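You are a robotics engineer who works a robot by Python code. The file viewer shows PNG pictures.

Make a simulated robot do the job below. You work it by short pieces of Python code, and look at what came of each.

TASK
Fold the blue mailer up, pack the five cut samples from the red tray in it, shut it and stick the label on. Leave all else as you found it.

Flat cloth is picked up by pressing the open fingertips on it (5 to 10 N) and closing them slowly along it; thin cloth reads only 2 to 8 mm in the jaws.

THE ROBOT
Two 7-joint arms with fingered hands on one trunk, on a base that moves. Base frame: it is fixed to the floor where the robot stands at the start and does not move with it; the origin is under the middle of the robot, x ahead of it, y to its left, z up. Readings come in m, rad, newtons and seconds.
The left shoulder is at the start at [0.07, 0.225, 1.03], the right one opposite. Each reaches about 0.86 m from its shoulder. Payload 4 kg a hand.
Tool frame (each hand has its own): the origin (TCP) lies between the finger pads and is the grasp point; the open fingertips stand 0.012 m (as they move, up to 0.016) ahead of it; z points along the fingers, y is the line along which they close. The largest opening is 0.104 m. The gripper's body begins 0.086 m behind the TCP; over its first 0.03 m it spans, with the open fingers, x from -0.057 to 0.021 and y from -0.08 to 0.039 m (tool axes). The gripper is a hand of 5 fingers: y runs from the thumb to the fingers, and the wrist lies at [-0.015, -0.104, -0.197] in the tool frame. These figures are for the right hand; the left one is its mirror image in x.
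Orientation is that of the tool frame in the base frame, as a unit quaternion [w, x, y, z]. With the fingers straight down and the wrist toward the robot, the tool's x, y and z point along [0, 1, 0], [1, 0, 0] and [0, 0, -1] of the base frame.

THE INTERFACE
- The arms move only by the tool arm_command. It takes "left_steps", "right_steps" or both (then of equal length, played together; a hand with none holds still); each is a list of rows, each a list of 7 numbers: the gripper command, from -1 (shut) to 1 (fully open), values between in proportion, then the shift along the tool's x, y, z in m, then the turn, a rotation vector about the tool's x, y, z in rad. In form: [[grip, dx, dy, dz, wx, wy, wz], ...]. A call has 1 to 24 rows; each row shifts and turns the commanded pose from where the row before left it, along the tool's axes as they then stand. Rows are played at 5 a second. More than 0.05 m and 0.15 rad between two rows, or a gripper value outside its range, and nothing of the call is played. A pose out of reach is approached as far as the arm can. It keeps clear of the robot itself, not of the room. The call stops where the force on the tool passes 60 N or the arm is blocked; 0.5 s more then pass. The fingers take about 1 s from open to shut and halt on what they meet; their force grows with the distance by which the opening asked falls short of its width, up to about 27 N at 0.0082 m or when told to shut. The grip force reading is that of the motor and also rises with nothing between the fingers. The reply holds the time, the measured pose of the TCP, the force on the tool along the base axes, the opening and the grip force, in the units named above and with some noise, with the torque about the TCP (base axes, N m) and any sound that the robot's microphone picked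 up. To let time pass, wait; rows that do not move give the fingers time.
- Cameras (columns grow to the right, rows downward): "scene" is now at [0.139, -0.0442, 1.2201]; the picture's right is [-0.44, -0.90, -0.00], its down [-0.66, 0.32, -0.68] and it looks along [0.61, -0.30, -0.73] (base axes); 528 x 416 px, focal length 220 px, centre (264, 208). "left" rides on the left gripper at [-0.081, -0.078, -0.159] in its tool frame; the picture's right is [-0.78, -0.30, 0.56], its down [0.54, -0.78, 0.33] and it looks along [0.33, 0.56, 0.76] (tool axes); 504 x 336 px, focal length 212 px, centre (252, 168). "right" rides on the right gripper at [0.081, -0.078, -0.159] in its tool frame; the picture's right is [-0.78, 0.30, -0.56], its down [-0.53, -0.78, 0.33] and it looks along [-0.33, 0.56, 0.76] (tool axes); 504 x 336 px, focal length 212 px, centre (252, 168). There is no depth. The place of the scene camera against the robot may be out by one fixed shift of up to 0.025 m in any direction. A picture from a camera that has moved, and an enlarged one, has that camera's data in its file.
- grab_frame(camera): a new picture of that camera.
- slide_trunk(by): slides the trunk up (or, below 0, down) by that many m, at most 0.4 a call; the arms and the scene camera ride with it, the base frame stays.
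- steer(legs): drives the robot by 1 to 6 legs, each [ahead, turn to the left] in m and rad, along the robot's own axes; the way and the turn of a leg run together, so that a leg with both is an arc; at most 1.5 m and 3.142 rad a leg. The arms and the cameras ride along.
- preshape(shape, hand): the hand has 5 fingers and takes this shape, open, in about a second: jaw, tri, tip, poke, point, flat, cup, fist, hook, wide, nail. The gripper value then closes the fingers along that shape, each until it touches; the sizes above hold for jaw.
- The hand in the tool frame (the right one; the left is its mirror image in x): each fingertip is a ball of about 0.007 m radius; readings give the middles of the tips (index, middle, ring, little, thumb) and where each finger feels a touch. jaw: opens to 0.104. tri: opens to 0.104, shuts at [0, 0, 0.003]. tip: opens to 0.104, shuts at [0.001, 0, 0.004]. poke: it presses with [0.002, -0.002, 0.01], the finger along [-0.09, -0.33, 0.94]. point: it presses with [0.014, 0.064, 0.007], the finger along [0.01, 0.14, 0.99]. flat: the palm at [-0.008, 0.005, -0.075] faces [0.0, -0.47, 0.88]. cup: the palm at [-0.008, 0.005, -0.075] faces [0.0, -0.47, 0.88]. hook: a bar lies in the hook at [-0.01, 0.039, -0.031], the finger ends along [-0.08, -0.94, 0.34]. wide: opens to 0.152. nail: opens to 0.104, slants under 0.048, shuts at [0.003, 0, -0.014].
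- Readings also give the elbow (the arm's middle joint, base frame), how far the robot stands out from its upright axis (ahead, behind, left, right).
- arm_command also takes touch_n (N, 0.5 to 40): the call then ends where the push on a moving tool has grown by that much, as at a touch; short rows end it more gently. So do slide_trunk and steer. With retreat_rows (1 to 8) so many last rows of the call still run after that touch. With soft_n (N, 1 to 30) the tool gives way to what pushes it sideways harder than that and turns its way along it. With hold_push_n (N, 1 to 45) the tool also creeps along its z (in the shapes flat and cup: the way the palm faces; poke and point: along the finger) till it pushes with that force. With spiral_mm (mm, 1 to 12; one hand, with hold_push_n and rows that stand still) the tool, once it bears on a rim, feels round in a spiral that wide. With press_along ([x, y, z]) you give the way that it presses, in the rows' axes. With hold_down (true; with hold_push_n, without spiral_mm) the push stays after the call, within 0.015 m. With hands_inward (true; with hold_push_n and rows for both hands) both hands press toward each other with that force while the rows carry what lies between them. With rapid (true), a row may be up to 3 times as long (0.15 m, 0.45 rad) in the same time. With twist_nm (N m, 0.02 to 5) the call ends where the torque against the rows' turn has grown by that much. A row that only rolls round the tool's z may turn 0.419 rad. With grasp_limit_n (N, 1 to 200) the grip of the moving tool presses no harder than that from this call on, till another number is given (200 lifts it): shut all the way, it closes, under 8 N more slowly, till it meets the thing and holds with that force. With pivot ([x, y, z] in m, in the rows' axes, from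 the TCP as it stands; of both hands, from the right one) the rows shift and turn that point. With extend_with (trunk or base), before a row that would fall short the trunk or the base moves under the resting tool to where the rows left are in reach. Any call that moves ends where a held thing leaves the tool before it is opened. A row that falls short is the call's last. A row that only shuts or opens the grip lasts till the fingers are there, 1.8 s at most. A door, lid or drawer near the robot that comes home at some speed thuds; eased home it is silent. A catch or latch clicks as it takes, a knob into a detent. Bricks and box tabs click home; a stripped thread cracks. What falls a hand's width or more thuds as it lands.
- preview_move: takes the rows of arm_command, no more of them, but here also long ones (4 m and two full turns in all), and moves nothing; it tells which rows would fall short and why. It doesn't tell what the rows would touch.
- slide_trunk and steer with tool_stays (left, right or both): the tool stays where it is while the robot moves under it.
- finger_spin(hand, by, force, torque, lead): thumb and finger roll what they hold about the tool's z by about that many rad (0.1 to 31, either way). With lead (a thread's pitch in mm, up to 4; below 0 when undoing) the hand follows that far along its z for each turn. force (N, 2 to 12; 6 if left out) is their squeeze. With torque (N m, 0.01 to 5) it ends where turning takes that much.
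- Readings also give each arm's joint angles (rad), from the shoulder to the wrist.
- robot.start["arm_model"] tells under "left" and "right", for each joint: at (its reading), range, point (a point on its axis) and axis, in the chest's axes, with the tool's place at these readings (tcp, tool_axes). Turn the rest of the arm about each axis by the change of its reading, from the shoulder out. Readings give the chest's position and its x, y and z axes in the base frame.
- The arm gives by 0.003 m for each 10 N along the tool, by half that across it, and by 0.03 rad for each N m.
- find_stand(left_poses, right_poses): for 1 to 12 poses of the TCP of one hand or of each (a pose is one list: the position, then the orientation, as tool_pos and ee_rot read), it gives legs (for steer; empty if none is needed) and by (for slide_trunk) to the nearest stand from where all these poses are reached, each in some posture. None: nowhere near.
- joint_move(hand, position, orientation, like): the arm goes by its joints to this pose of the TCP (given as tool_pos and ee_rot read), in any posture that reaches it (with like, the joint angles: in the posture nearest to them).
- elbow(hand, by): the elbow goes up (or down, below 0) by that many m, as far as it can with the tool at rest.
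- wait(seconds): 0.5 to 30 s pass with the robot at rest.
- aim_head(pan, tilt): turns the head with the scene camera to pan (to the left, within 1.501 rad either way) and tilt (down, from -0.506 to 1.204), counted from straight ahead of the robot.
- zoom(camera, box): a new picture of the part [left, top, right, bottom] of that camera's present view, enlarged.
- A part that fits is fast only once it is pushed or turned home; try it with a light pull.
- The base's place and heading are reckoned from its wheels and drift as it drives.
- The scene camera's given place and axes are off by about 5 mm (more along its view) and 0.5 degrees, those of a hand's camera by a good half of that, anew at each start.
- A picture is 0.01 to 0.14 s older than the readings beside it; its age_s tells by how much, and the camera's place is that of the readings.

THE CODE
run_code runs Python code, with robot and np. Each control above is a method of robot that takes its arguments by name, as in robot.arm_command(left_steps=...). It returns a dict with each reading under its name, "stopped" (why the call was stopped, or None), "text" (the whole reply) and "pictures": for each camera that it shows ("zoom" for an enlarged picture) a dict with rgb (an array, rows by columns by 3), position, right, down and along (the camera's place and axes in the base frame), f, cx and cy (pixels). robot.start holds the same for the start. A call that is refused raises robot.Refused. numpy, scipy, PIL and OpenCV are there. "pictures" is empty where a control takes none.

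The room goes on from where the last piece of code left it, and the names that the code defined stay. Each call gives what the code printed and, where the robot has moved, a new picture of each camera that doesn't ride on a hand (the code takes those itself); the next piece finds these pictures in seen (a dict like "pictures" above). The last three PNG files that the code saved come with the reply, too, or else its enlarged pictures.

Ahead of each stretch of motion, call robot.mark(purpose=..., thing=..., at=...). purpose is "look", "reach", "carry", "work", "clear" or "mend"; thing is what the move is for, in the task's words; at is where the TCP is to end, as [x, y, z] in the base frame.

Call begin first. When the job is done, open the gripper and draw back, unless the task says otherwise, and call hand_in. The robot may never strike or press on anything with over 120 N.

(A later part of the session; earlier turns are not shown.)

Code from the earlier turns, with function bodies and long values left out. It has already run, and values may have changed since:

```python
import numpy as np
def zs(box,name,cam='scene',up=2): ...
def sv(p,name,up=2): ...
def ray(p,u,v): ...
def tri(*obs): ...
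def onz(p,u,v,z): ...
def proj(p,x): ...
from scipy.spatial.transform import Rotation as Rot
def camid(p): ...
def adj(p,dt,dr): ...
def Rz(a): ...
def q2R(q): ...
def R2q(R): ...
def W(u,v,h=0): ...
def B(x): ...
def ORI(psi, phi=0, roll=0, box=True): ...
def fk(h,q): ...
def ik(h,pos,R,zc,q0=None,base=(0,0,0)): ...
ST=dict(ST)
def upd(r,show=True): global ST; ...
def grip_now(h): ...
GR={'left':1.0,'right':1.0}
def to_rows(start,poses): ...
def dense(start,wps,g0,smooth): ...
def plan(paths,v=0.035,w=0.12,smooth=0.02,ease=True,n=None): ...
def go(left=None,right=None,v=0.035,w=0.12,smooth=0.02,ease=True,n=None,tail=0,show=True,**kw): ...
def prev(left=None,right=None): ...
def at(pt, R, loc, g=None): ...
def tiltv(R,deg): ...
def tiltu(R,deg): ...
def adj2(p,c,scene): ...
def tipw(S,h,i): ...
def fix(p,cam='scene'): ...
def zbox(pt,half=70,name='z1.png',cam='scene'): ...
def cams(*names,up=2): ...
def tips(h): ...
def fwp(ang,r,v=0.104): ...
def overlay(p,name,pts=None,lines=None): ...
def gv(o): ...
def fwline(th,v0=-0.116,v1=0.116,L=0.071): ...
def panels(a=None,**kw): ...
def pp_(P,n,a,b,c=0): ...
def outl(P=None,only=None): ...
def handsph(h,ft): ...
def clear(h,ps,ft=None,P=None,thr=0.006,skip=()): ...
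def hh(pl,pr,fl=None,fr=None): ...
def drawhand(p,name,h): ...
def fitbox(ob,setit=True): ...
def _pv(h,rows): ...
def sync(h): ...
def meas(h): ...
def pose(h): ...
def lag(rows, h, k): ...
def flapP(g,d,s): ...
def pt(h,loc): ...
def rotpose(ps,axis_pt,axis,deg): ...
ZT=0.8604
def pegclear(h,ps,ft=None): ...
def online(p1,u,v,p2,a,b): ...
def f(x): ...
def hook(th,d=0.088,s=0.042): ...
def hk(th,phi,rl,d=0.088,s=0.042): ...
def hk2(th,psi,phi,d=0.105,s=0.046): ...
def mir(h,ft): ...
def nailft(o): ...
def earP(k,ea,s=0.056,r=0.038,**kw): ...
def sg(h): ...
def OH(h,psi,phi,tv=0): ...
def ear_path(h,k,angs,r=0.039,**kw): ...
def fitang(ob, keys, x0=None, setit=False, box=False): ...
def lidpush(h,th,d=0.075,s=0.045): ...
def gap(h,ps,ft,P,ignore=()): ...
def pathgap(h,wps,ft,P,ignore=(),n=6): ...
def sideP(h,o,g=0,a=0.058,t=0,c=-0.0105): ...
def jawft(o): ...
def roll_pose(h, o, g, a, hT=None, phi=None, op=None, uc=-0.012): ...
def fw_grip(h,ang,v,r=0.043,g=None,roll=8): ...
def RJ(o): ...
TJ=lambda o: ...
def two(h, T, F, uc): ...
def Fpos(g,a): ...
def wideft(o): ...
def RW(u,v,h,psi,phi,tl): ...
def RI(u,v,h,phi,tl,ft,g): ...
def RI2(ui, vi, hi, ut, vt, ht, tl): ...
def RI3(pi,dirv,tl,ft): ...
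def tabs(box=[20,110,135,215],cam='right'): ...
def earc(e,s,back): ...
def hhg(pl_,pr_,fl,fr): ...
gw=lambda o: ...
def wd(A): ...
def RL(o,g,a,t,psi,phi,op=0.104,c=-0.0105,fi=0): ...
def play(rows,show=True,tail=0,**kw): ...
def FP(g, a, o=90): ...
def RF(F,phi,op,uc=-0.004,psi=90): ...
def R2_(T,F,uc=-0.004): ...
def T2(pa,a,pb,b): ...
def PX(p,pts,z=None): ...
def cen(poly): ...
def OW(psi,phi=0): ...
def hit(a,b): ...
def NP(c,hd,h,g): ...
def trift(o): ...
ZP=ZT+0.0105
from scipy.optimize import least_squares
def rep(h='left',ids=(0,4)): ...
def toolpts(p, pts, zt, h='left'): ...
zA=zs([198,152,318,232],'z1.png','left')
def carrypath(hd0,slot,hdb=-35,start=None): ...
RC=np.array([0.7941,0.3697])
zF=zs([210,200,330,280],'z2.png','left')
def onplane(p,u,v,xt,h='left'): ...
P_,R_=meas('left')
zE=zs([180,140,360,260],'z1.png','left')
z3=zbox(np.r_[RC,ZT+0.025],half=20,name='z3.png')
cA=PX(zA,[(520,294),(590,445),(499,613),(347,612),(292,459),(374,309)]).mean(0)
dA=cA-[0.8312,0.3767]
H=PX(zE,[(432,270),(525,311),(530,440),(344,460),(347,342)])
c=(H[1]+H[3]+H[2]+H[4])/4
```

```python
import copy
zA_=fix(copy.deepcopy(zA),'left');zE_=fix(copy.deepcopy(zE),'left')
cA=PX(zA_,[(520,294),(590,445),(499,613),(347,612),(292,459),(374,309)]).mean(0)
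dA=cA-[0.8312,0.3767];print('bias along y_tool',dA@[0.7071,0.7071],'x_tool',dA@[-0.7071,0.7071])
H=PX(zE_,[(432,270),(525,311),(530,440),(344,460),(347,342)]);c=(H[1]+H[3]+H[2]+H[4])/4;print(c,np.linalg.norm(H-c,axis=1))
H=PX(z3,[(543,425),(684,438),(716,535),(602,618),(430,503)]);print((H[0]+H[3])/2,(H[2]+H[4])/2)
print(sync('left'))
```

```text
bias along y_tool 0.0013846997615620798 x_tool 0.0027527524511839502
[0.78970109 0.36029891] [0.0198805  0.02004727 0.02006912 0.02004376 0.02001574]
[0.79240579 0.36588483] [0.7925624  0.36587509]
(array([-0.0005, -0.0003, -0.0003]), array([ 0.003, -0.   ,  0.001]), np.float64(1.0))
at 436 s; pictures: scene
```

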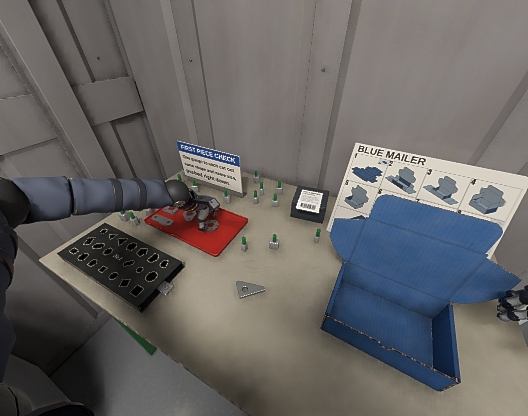

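```python
def zf(box,name,cam='left'):return fix(zs(box,name,cam),cam)
RC=np.array([0.7885,0.3597]);R=OW(0)
def tipmid(h='left',ids=(0,4)):return np.mean([ST[h+'_fingertips'][i] for i in ids],0)
tm=np.array([0.0003,-0.0002,-0.0099])
r=go(left=[at(np.r_[RC,ZT+0.0215],R,tm)],v=0.006,tail=1);rep()
zE=zf([180,140,360,260],'z1.png')
```

```text
t 436.6 stopped: None
  left box [0.066  0.5592 0.0076] F [0.1, 0.4, 0.1] T [-0.02, -0.02, 0.0] op 0.0538 ff 0.1 q [ 1.54  1.02 -1.98  1.54  1.02 -0.62  0.89]
  right box [ 0.0241 -0.1874  0.1464] F [0.4, 0.5, 0.6] T [0.02, 0.0, -0.03] op 0.0692 ff 0.1 q [ 1.64  1.63 -1.88  1.74 -0.41  1.06  1.54]
   > left joints allow a turn about the tool's z of: [0.175, -2.443]
tipsW [[0.8231, 0.3615, 0.0206], [0.7546, 0.3607, 0.0214]] tool [[0.0006, 0.0337, -0.0099], [-0.0001, -0.0348, -0.0109]] op 0.0538 ff 0.1 touch [[-0.0002, 0.0259, 0.0021], None, None, None, [-0.0003, -0.0269, 0.0029]]
at 437 s; pictures: scene, z1.png
```

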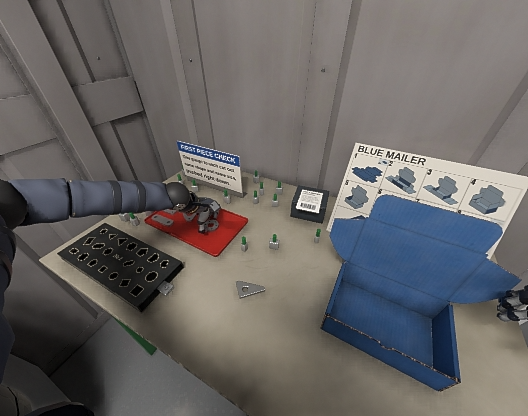

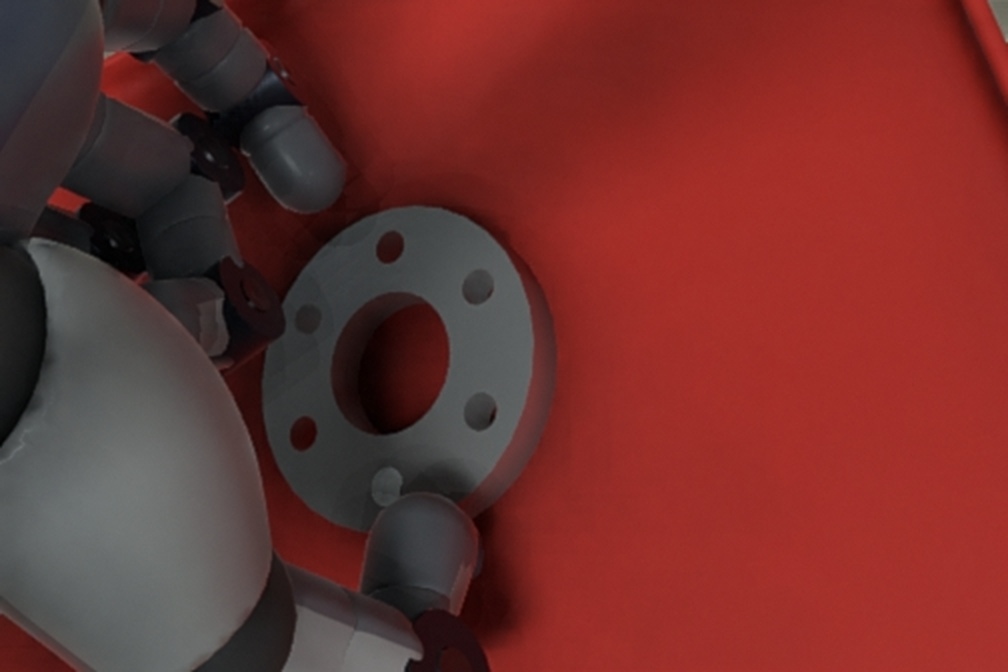

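```python
H=PX(zE,[(390,246),(478,286),(480,411),(386,485),(303,433),(308,319)]);print(H.mean(0))
for i,(u,v) in((0,(308,176)),(4,(422,548))):
    t=tipw(ST,'left',i);print(t.round(4),(proj(zE,t)*2).round(0),onz(zE,u/2,v/2,t[2]).round(4))
```

```text
[0.78906145 0.3603999 ]
[0.8231 0.3615 0.881 ] [295. 182.] [0.8224 0.3586 0.881 ]
[0.7546 0.3607 0.8818] [413. 560.] [0.7555 0.3587 0.8818]
at 437 s; pictures: none, as the robot has not moved
```

```python
g=gv(0.054)
def rep(h='left',ids=(0,4),r=None):
    r=r or globals()['r']
    print('tipsW',[(tipw(ST,h,i)-[0,0,ZT]).round(4).tolist() for i in ids],'tool',[ST[h+'_fingertips'][i] for i in ids],'op',ST[h+'_opening'],'ff',ST[h+'_finger_force'],'touch',r.get(h+'_touch'))
r=play({'left':[[g,0.0013,0,0.003,0,0,0],[g,0,0,0.003,0,0,0],[g,0,0,0.003,0,0,0],[g,0,0,0.0015,0,0,0]]+[[g,0,0,0,0,0,0]]*4},hold_push_n=3.5);rep()
zE=zf([180,140,360,260],'z1.png')
z3=zbox(np.r_[RC,ZT+0.015],half=18,name='z3.png')
```

```text
t 438.7 stopped: None
  left box [6.630e-02 5.594e-01 1.000e-04] F [-1.0, -0.2, 3.6] T [0.01, 0.01, -0.04] op 0.0538 ff 0.0 q [ 1.52  1.01 -1.98  1.52  1.02 -0.61  0.89]
  right box [ 0.0226 -0.1893  0.1462] F [0.1, 0.2, -0.2] T [0.0, 0.02, 0.02] op 0.0692 ff 0.0 q [ 1.64  1.63 -1.88  1.74 -0.41  1.06  1.54]
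   > left_mean force: [-1.07, 0.4, 4.98]
   > left_touch: [[-0.0024, 0.0324, -0.0013], -, -, -, [0.0029, -0.0308, -0.0023]]
   > right_mean force: [-0.14, -0.17, -0.09]
   > left joints allow a turn about the tool's z of: [0.175, -2.443]
tipsW [[0.8235, 0.3618, 0.013], [0.7546, 0.3607, 0.013]] tool [[0.0006, 0.0337, -0.0099], [-0.0003, -0.0352, -0.0098]] op 0.0538 ff 0.0 touch [[-0.0024, 0.0324, -0.0013], None, None, None, [0.0029, -0.0308, -0.0023]]
at 439 s; pictures: scene, z1.png, z3.png
```

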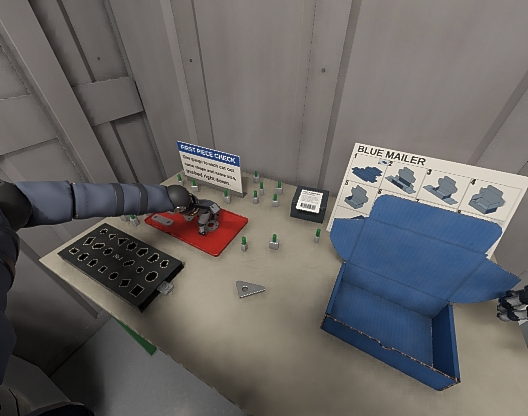

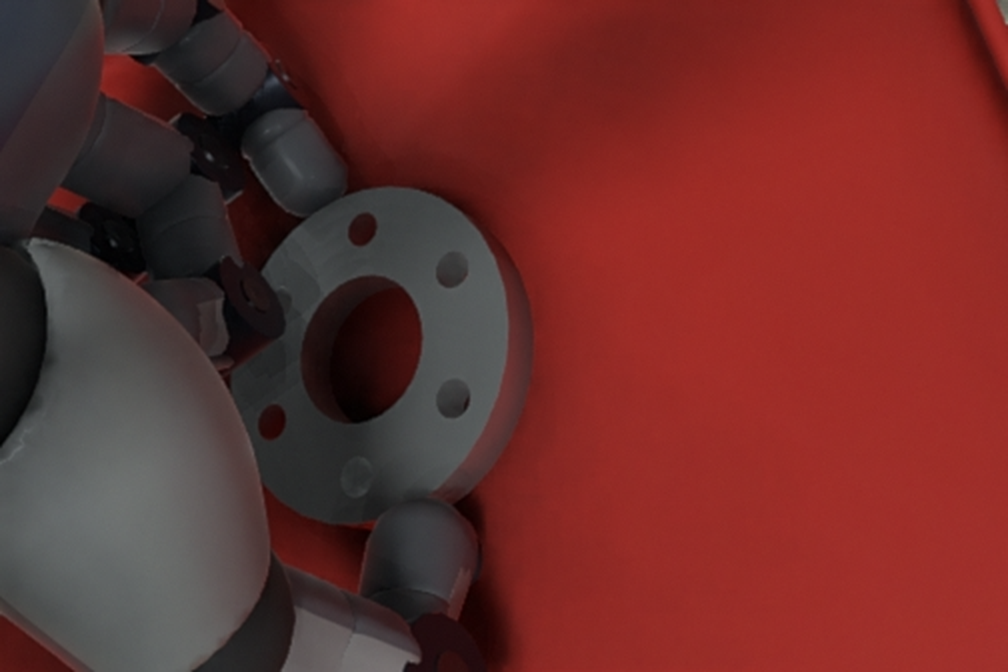

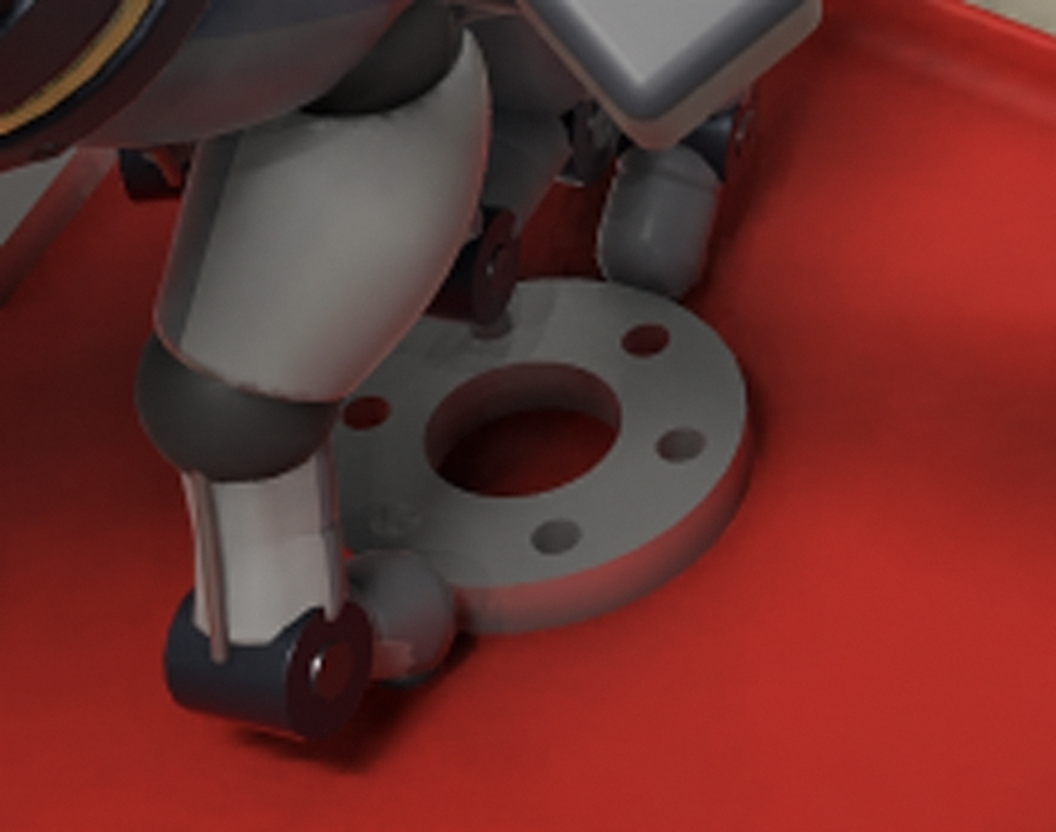

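```python
r=play({'left':[[-1,0,0,0,0,0,0]]*5},hold_push_n=3.5,grasp_limit_n=6);rep()
zA=zf([180,150,330,250],'z1.png')
z3=zbox(np.r_[RC,ZT+0.015],half=18,name='z3.png')
```

```text
t 440.2 stopped: None
  left box [ 0.0664  0.5577 -0.002 ] F [0.8, 0.0, 3.1] T [-0.02, 0.1, 0.04] op 0.0525 ff 6.0 q [ 1.51  1.01 -1.98  1.51  1.02 -0.61  0.89]
  right box [ 0.0227 -0.1892  0.1462] F [0.5, -0.5, -0.3] T [-0.03, -0.03, 0.0] op 0.0692 ff 0.1 q [ 1.64  1.63 -1.88  1.74 -0.41  1.06  1.54]
   > left_mean force: [0.02, -0.08, 2.76]
   > left_touch: [[-0.0001, 0.027, -0.0098], -, -, -, [0.0008, -0.0268, -0.0081]]
   > right_mean force: [0.11, -0.01, -0.13]
   > left joints allow a turn about the tool's z of: [0.175, -2.443]
tipsW [[0.8229, 0.3585, 0.0119], [0.7567, 0.3592, 0.0129]] tool [[-0.001, 0.0334, -0.0109], [-0.0001, -0.0328, -0.0119]] op 0.0525 ff 6.0 touch [[-0.0001, 0.027, -0.0098], None, None, None, [0.0008, -0.0268, -0.0081]]
at 440 s; pictures: scene, z1.png, z3.png
```

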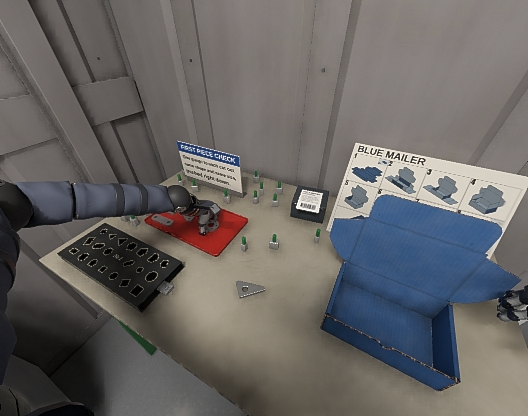

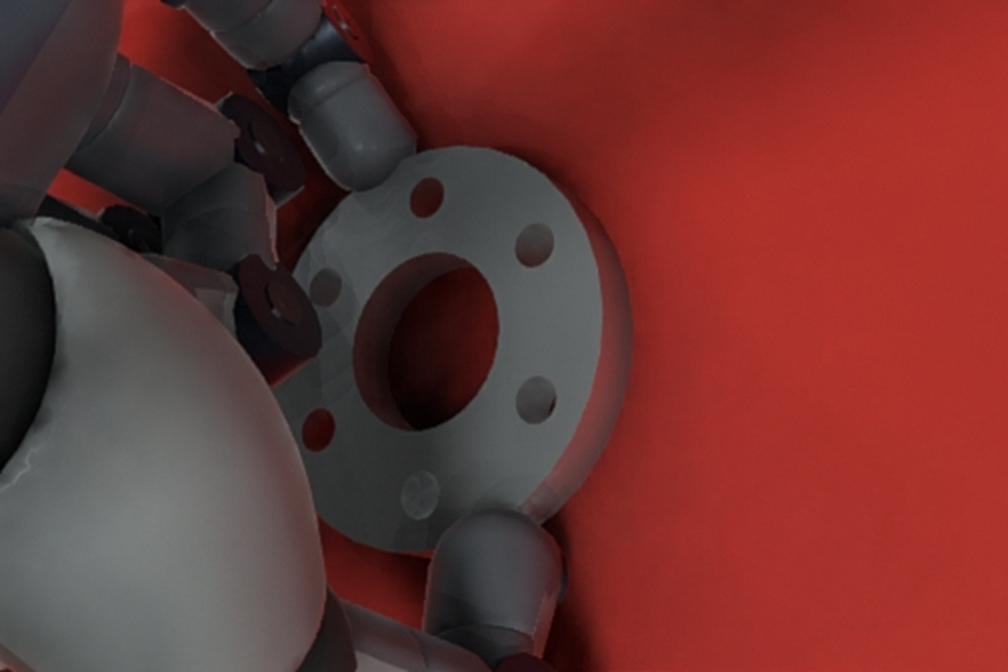

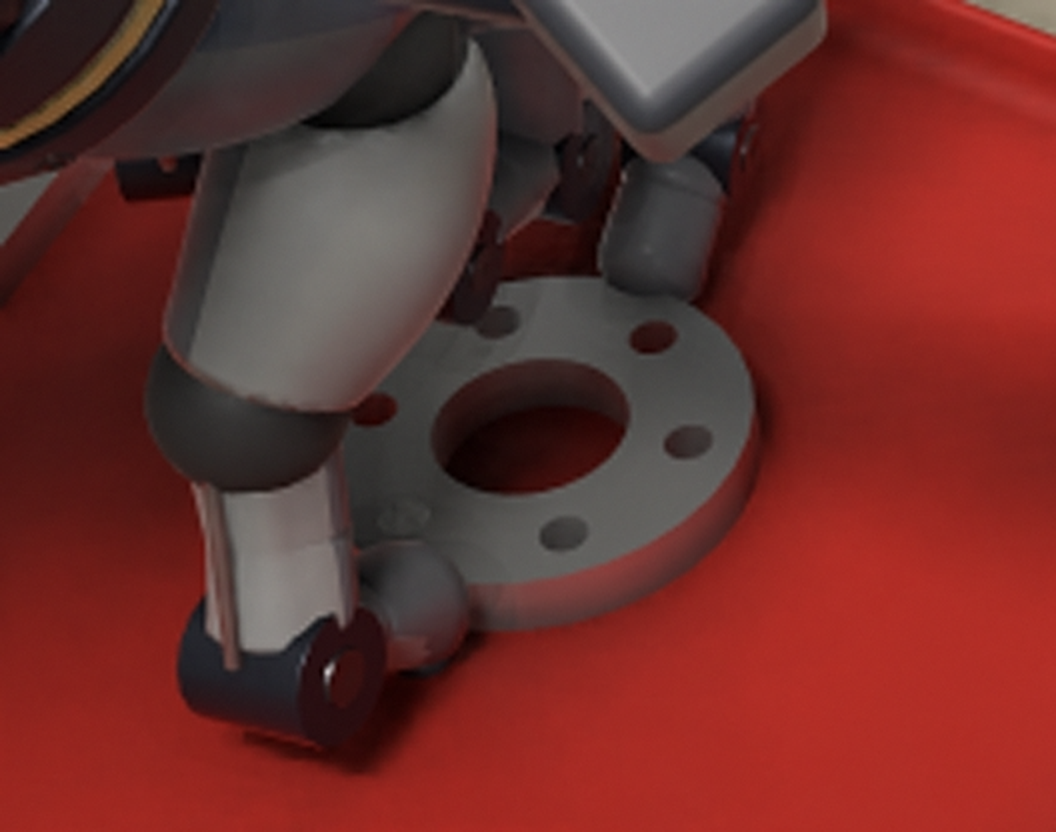

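```python
robot.mark(purpose='carry',thing='ring sample',at=W(-0.006,-0.045,0.0).tolist())
r=play({'left':[[-1,0,0,0,0,0,0],[-1,0,0,-0.004,0,0,0],[-1,0,0,-0.008,0,0,0]]},grasp_limit_n=10);rep()
zB=zf([180,150,330,250],'z2.png')
z3=zbox(np.r_[RC,ZT+0.02],half=18,name='z3.png')
```

```text
t 441.3 stopped: None
  left box [0.0654 0.5591 0.0075] F [0.6, 0.3, 0.5] T [0.02, 0.0, 0.01] op 0.0521 ff 9.9 q [ 1.53  1.02 -1.97  1.53  1.03 -0.63  0.87]
  right box [ 0.0231 -0.189   0.1462] F [0.4, 0.4, 0.7] T [0.02, -0.02, 0.01] op 0.0692 ff 0.0 q [ 1.64  1.63 -1.88  1.74 -0.41  1.06  1.54]
   > left_touch: [[-0.0005, 0.0266, -0.0111], -, -, -, [-0.0016, -0.0271, -0.0102]]
   > left joints allow a turn about the tool's z of: [0.175, -2.443]
tipsW [[0.8202, 0.3608, 0.0217], [0.7563, 0.3598, 0.0225]] tool [[-0.0003, 0.0314, -0.0113], [-0.0011, -0.0325, -0.0119]] op 0.0521 ff 9.9 touch [[-0.0005, 0.0266, -0.0111], None, None, None, [-0.0016, -0.0271, -0.0102]]
at 441 s; pictures: scene, z2.png, z3.png
```

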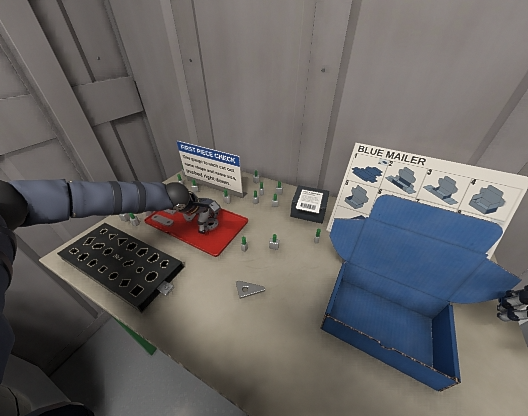

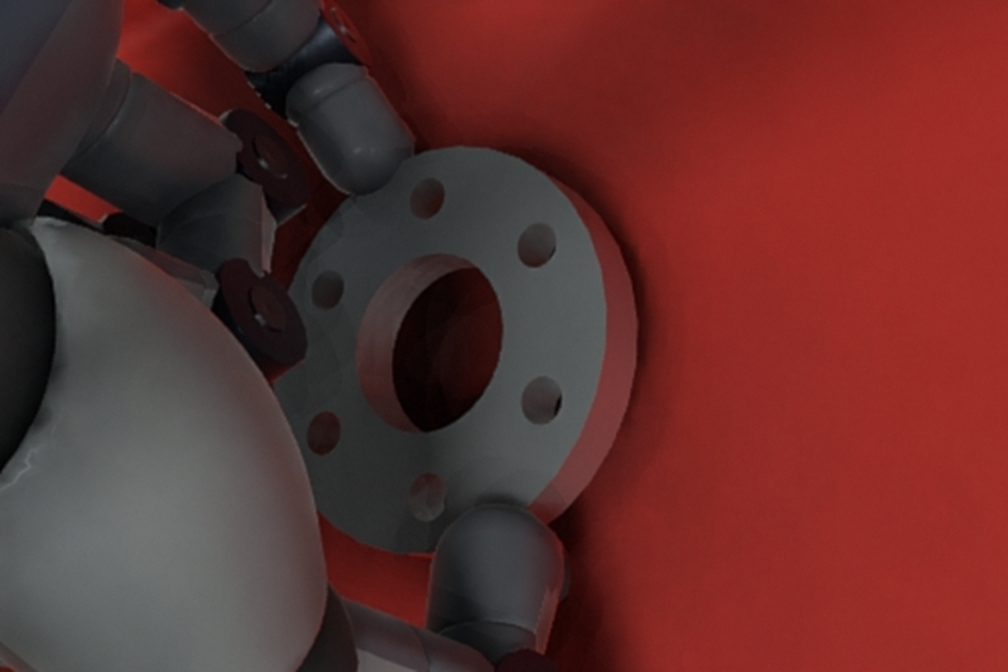

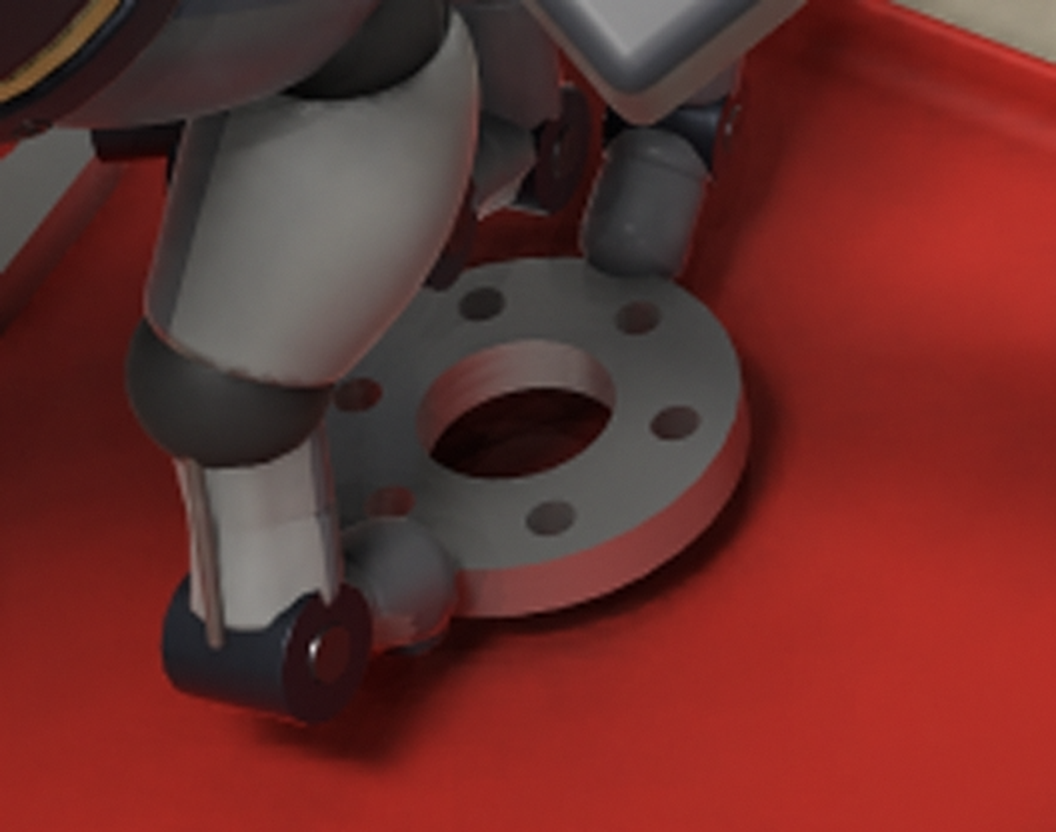

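```python
def plan_s(paths,n,smooth=0.03,ramp=2.5):
    # like plan, with a smooth speed ramp at both ends
    out={}
    t=(np.arange(n)+0.5);wt=np.minimum(1,np.minimum(t,n-t)/ramp);fr=np.cumsum(wt)/wt.sum()
    for h,wps in paths.items():
        pp,qq,gg=dense(pose(h),wps,GR[h],smooth)
        dl=np.linalg.norm(np.diff(pp,axis=0),axis=1)/0.04;da=2*np.linalg.norm(np.diff(qq,axis=0),axis=1)/0.13
        s=np.r_[0,np.cumsum(np.maximum(np.maximum(dl,da),1e-6))];ps=[]
        for f in fr:
            x=np.interp(f*s[-1],s,np.arange(len(s)));i=min(int(x),len(s)-2);a=x-i
            ps.append((pp[i]*(1-a)+pp[i+1]*a,Rot.from_quat(qq[i]*(1-a)+qq[i+1]*a).as_matrix(),gg[i]*(1-a)+gg[i+1]*a))
        out[h]=to_rows(pose(h),ps)
    return out
rows=plan_s({'left':[(np.r_[0.725,0.315,ZT+0.026],OW(-10))]},6)
r=play(rows);rep()
zC=zf([180,150,330,250],'z2.png')
```

```text
t 442.9 stopped: None
  left box [0.0126 0.5006 0.0229] F [0.1, -0.3, -1.5] T [-0.01, -0.01, -0.01] op 0.0521 ff 9.8 q [ 1.55  1.15 -1.96  1.83  0.94 -0.68  0.85]
  right box [ 0.0235 -0.1878  0.1458] F [-0.1, -0.2, 0.6] T [-0.02, 0.02, -0.01] op 0.0692 ff 0.1 q [ 1.64  1.63 -1.88  1.74 -0.41  1.06  1.54]
   > left_touch: [[-0.0005, 0.0254, -0.0105], -, -, -, [0.0019, -0.0281, -0.0032]]
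   > left joints allow a turn about the tool's z of: [0.175, -2.618]
tipsW [[0.7539, 0.3081, 0.0383], [0.6932, 0.3191, 0.0363]] tool [[-0.0014, 0.0296, -0.0125], [-0.0014, -0.0321, -0.0103]] op 0.0521 ff 9.8 touch [[-0.0005, 0.0254, -0.0105], None, None, None, [0.0019, -0.0281, -0.0032]]
at 443 s; pictures: scene, z2.png
```

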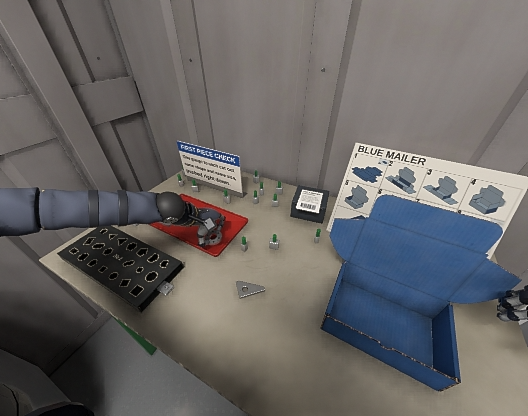

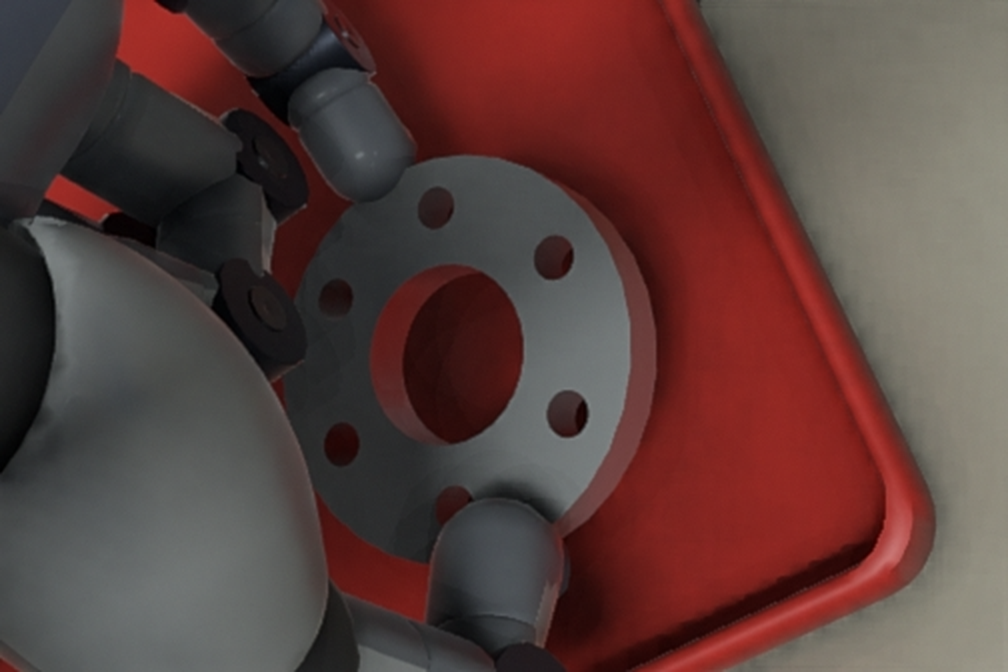

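```python
zG=zf([200,100,410,240],'z1.png')
X=PX(zC,[(705,62),(792,250),(882,430)],ZT+0.0095);print(X)
Xi=PX(zC,[(682,70),(768,255),(858,430)],ZT+0.004);print(Xi)
e=X[0]-X[2];e/=np.linalg.norm(e);n=np.array([-e[1],e[0]]);print(np.degrees(np.arctan2(e[1],e[0])))
m=(tipw(ST,'left',0)+tipw(ST,'left',4))/2;print(m,(m[:2]-X[1])@n,(Xi-X[1])@n)
F=PX(zC,[(870,585),(720,650)],ZT+0.0095);print(F,(m[:2]-F)@e)
z3=zbox(np.r_[m[:2],ZT+0.02],half=20,name='z3.png')
```

```text
[[0.74616414 0.26646427]
 [0.71441353 0.27318036]
 [0.68816178 0.27795481]]
[[0.75158733 0.27053446]
 [0.71887464 0.27708135]
 [0.69193256 0.2814242 ]]
-11.205478727857344
[0.72356805 0.31362381 0.89770388] 0.041451439356954896 [0.00462846 0.00469354 0.003718  ]
[[0.67454679 0.29028708]
 [0.67915243 0.31087413]] [0.04355176 0.04303457]
at 443 s; pictures: z1.png, z3.png
```

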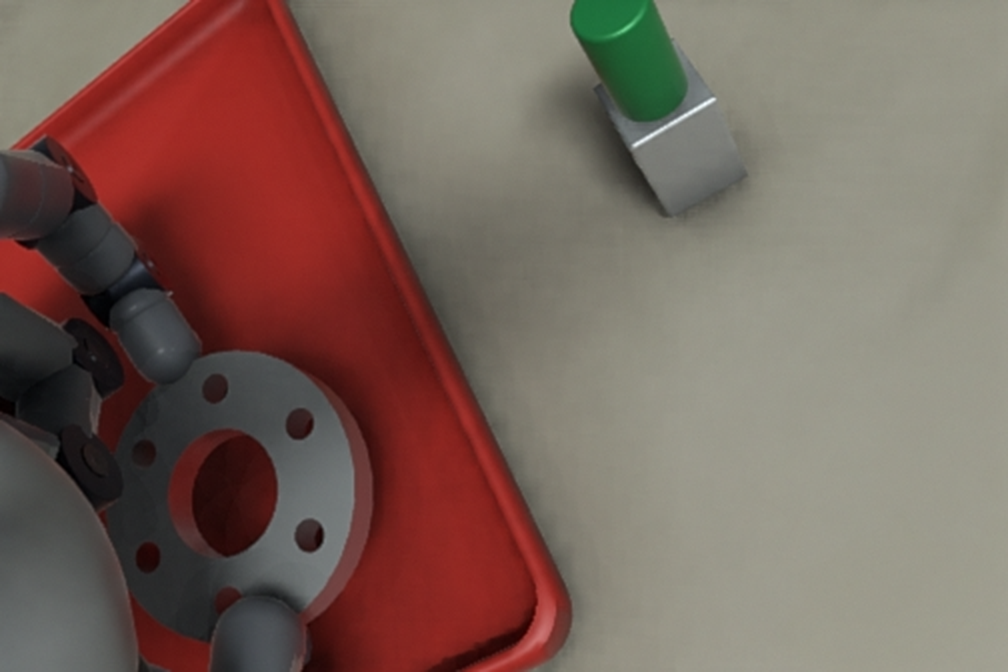

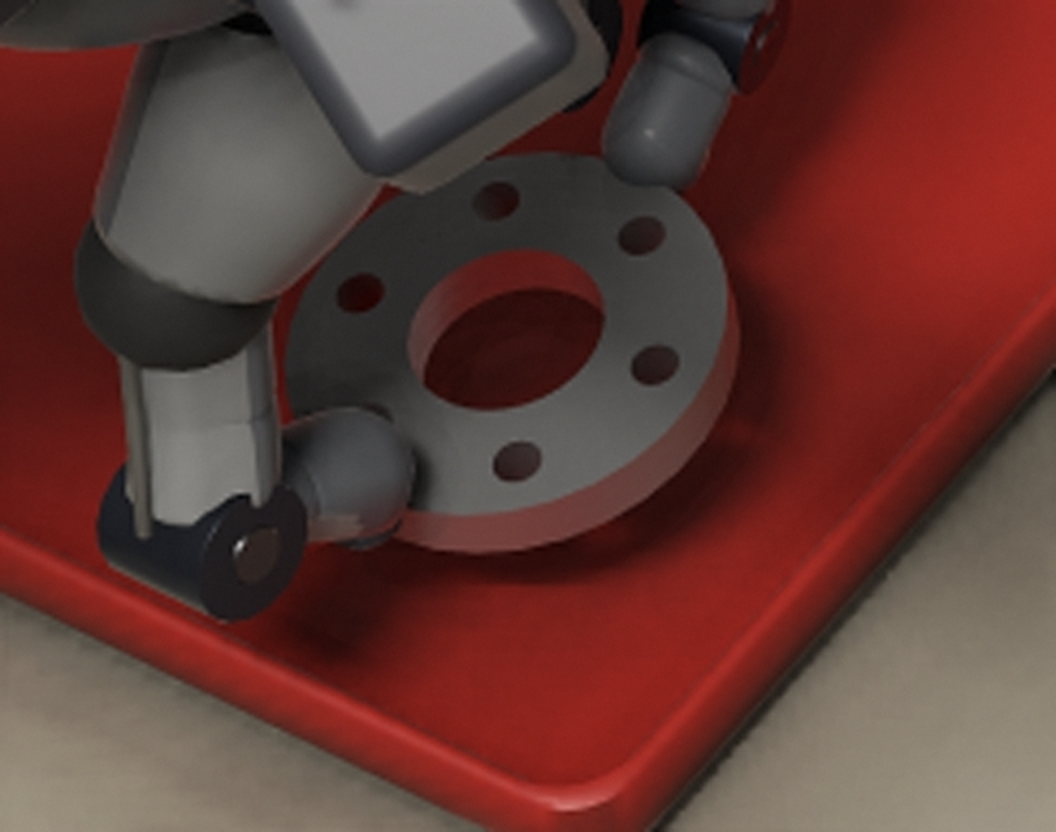

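```python
robot.mark(purpose='mend',thing='ring sample: rest its edge on the tray rim for a deeper grip',at=[0.746,0.282,ZT+0.005])
r=play({'left':[[-1,-0.007,0.008,0.002,0,0,0],[-1,-0.013,0.013,0.004,0,0,0],[-1,-0.0065,0.007,0.005,0,0,0],[-1,0,0,0.005,0,0,0],[-1,0,0,0.003,0,0,0]]});rep()
zC=zf([180,150,330,250],'z2.png')
m=(tipw(ST,'left',0)+tipw(ST,'left',4))/2
z3=zbox(np.r_[m[:2],ZT+0.012],half=20,name='z3.png')
```

```text
t 444.1 stopped: None
  left box [0.0428 0.4751 0.0082] F [-1.1, 0.0, 7.0] T [0.01, 0.19, -0.04] op 0.0509 ff 10.5 q [ 1.52  1.02 -1.95  1.75  0.91 -0.68  0.93]
  right box [ 0.0216 -0.1886  0.1475] F [0.3, 0.3, -0.3] T [0.01, -0.03, -0.03] op 0.0692 ff 0.0 q [ 1.64  1.63 -1.88  1.74 -0.42  1.06  1.54]
   > left_touch: [[-0.0002, 0.0254, -0.0107], -, -, -, [0.0012, -0.0284, -0.0043]]
   > left joints allow a turn about the tool's z of: [0.175, -2.618]
tipsW [[0.7781, 0.2769, 0.0236], [0.7171, 0.2889, 0.0234]] tool [[-0.0014, 0.0296, -0.0125], [-0.0004, -0.0326, -0.0121]] op 0.0509 ff 10.5 touch [[-0.0002, 0.0254, -0.0107], None, None, None, [0.0012, -0.0284, -0.0043]]
at 444 s; pictures: scene, z2.png, z3.png
```

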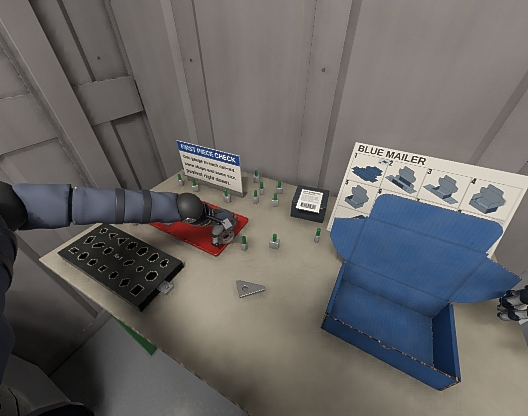

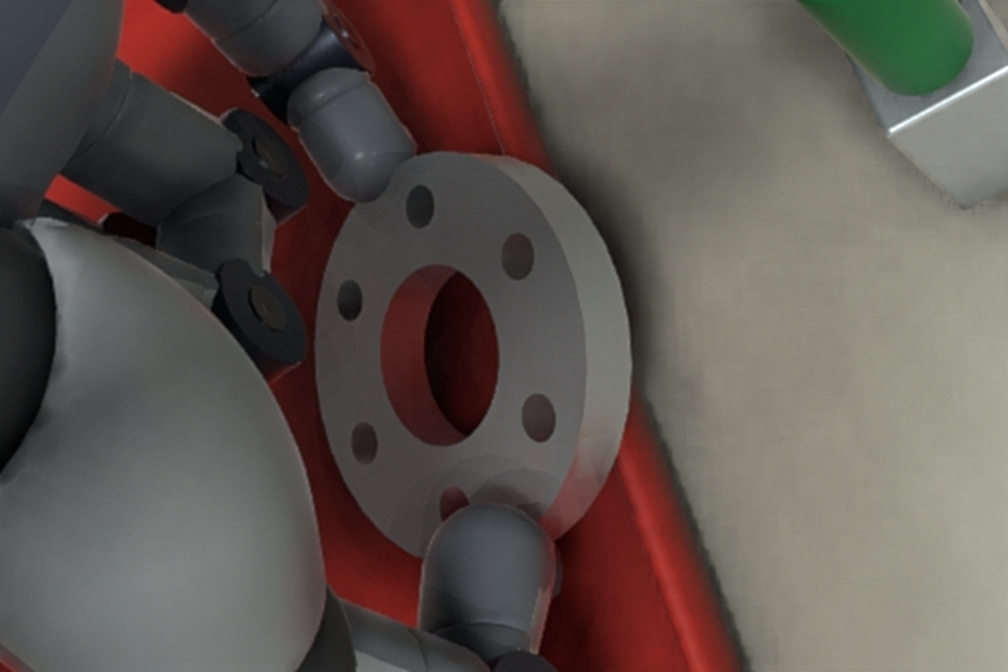

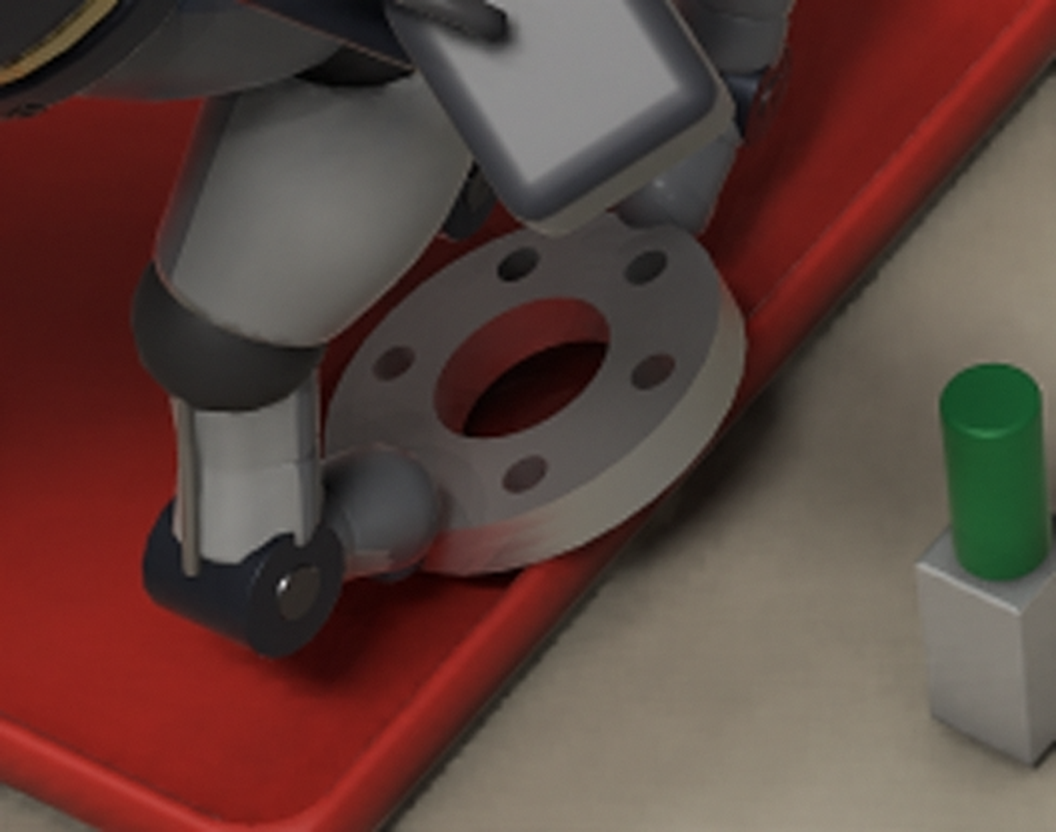

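```python
g=gv(0.058)
r=play({'left':[[g,0,0,-0.001,0,0,0],[g,0,0,0,0,0,0],[g,0,0,0,0,0,0]]});rep()
zC=zf([180,150,330,250],'z2.png')
m=(tipw(ST,'left',0)+tipw(ST,'left',4))/2
z3=zbox(np.r_[m[:2],ZT+0.012],half=20,name='z3.png')
```

```text
t 445.0 stopped: None
  left box [0.0414 0.474  0.0062] F [-0.2, 0.3, -0.7] T [-0.01, 0.01, -0.01] op 0.0567 ff 0.2 q [ 1.51  1.02 -1.95  1.75  0.9  -0.68  0.94]
  right box [ 0.0239 -0.1874  0.1454] F [-0.7, -0.6, -0.3] T [-0.03, -0.01, 0.01] op 0.0692 ff 0.0 q [ 1.64  1.63 -1.88  1.74 -0.42  1.06  1.54]
   > left_mean force: [0.39, 0.55, 1.77]
   > right_mean force: [-0.27, -0.41, -0.06]
   > left joints allow a turn about the tool's z of: [0.175, -2.618]
tipsW [[0.7812, 0.2758, 0.0143], [0.7131, 0.2899, 0.0174]] tool [[-0.0008, 0.0343, -0.0053], [0.001, -0.0353, -0.008]] op 0.0567 ff 0.2 touch None
at 445 s; pictures: scene, z2.png, z3.png
```

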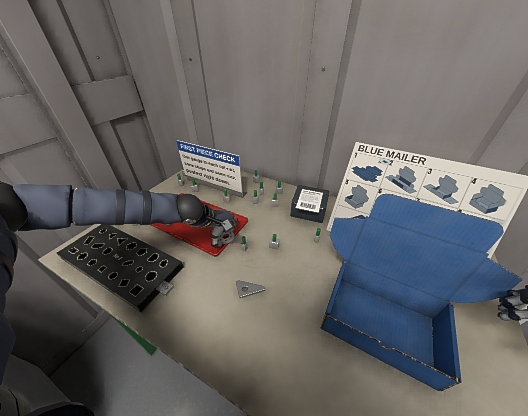

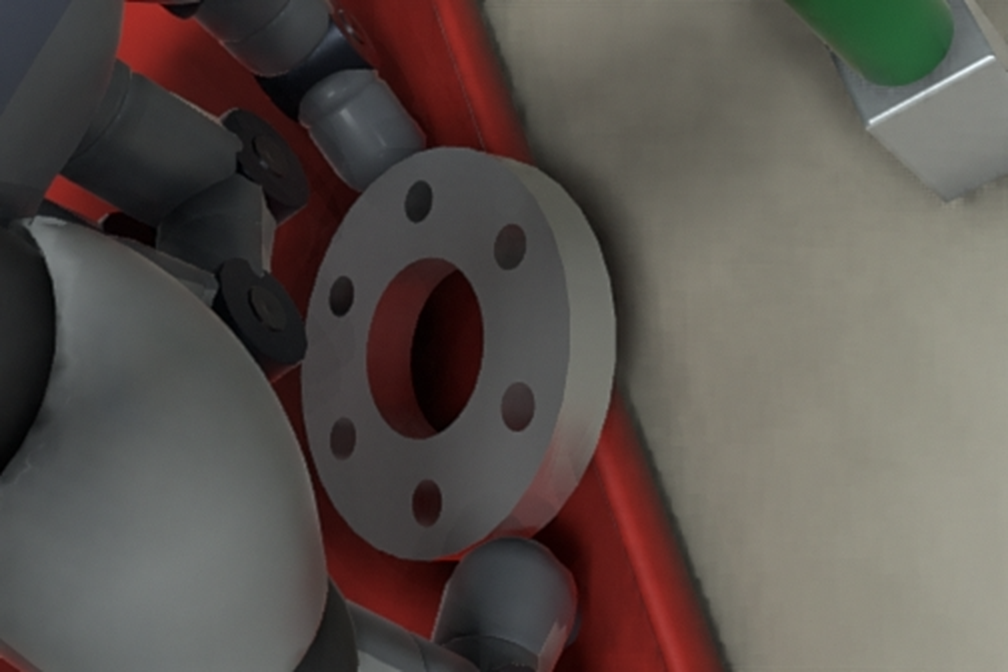

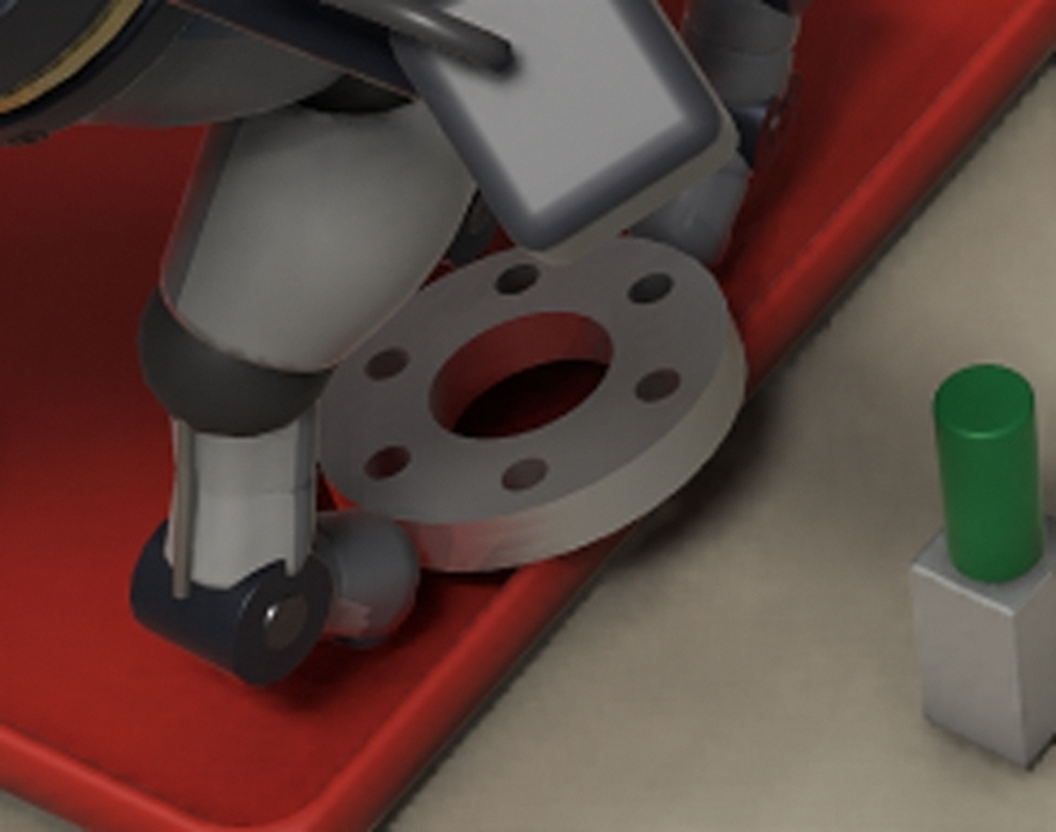

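```python
def ringfit(obs,x0):
    an=np.arange(6)*np.pi/3;L=np.c_[0.02*np.cos(an),-0.02*np.sin(an),0*an]
    def f(a):
        X=a[:3]+L@(Rot.from_rotvec([a[3],a[4],0]).as_matrix()@Rz(a[5])).T
        return np.concatenate([(proj(p,X[i])*2-uv) for p,pk in obs for i,uv in enumerate(pk) if uv is not None])
    s=least_squares(f,x0);return s.x,np.abs(s.fun).max()
a,e_=ringfit([(zC,[(418,201),(510,246),(517,406),(426,503),(343,438),(341,296)])],[0.747,0.283,ZT+0.02,0,0,-0.5])
n_=Rot.from_rotvec([a[3],a[4],0]).as_matrix()[:,2];cm=a[:3]-0.00375*n_
print(a.round(4),e_,np.degrees(a[3:5]).round(1),'top h',a[2]-ZT,'mid',(cm-[0,0,ZT]).round(4))
P_,R_=meas('left');print('tool',(R_.T@(cm-P_)).round(4))
a2,e_=ringfit([(z3,[(650,288),(657,384),(523,474),(386,463),(385,363),(516,278)])],[0.747,0.283,ZT+0.02,0,0,-0.5]);print(a2.round(4),e_,np.degrees(a2[3:5]).round(1),a2[2]-ZT)
for pk,p in (([(426,197),(534,245),(536,400),(420,495),(318,428),(324,287)],zA),([(427,198),(537,245),(541,400),(427,498),(323,433),(327,289)],zB)):
    a3,e_=ringfit([(p,pk)],[0.789,0.36,ZT+0.012,0,0,-0.3]);print(a3.round(4),e_,np.degrees(a3[3:5]).round(1),a3[2]-ZT)
```

```text
[ 0.7484  0.2835  0.877  -0.2436  0.0553 -0.5599] 0.5653574285911418 [-14.    3.2] top h 0.016594676405553566 mid [0.7482 0.2826 0.013 ]
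tool [ 0.      0.0006 -0.0038]
[ 0.7478  0.2861  0.8817 -0.2446  0.0481 -0.5596] 0.5886280492072729 [-14.    2.8] 0.02125605382435214
[ 7.915e-01  3.612e-01  8.695e-01  5.000e-04 -8.800e-03 -3.691e-01] 0.9923083992671877 [ 0.  -0.5] 0.009129687004885478
[ 0.7909  0.3599  0.8797 -0.01   -0.012  -0.3592] 0.756110412857879 [-0.6 -0.7] 0.019307188387975738
at 445 s; pictures: none, as the robot has not moved
```

```python
r=play({'left':[[gv(0.0545),0,0,0.0022,0,0,0],[gv(0.0545),0,0,0.0025,0,0,0],[-1,0,0,0,0,0,0],[-1,0,0,0,0,0,0],[-1,0,0,0,0,0,0]]},grasp_limit_n=11);rep()
zC=zf([180,150,330,250],'z2.png')
m=(tipw(ST,'left',0)+tipw(ST,'left',4))/2
z3=zbox(np.r_[m[:2],ZT+0.012],half=20,name='z3.png')
```

```text
t 446.4 stopped: None
  left box [4.210e-02 4.741e-01 3.000e-04] F [1.1, -0.8, 2.9] T [0.01, -0.09, 0.0] op 0.0554 ff 11.0 q [ 1.49  1.02 -1.94  1.75  0.88 -0.67  0.96]
  right box [ 0.0236 -0.1877  0.1455] F [-0.3, 0.1, -0.6] T [0.0, -0.03, 0.0] op 0.0692 ff 0.0 q [ 1.64  1.63 -1.88  1.74 -0.42  1.06  1.54]
   > left_mean force: [0.1, 0.05, 2.46]
   > left_touch: [[-0.0012, 0.0282, -0.0063], -, -, -, [-0.0014, -0.0276, -0.01]]
   > right_mean force: [0.26, 0.19, -0.06]
   > left joints allow a turn about the tool's z of: [0.175, -2.618]
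tipsW [[0.7794, 0.2766, 0.011], [0.7168, 0.2885, 0.0128]] tool [[-0.0006, 0.0317, -0.0077], [0.0002, -0.032, -0.0095]] op 0.0554 ff 11.0 touch [[-0.0012, 0.0282, -0.0063], None, None, None, [-0.0014, -0.0276, -0.01]]
at 446 s; pictures: scene, z2.png, z3.png
```

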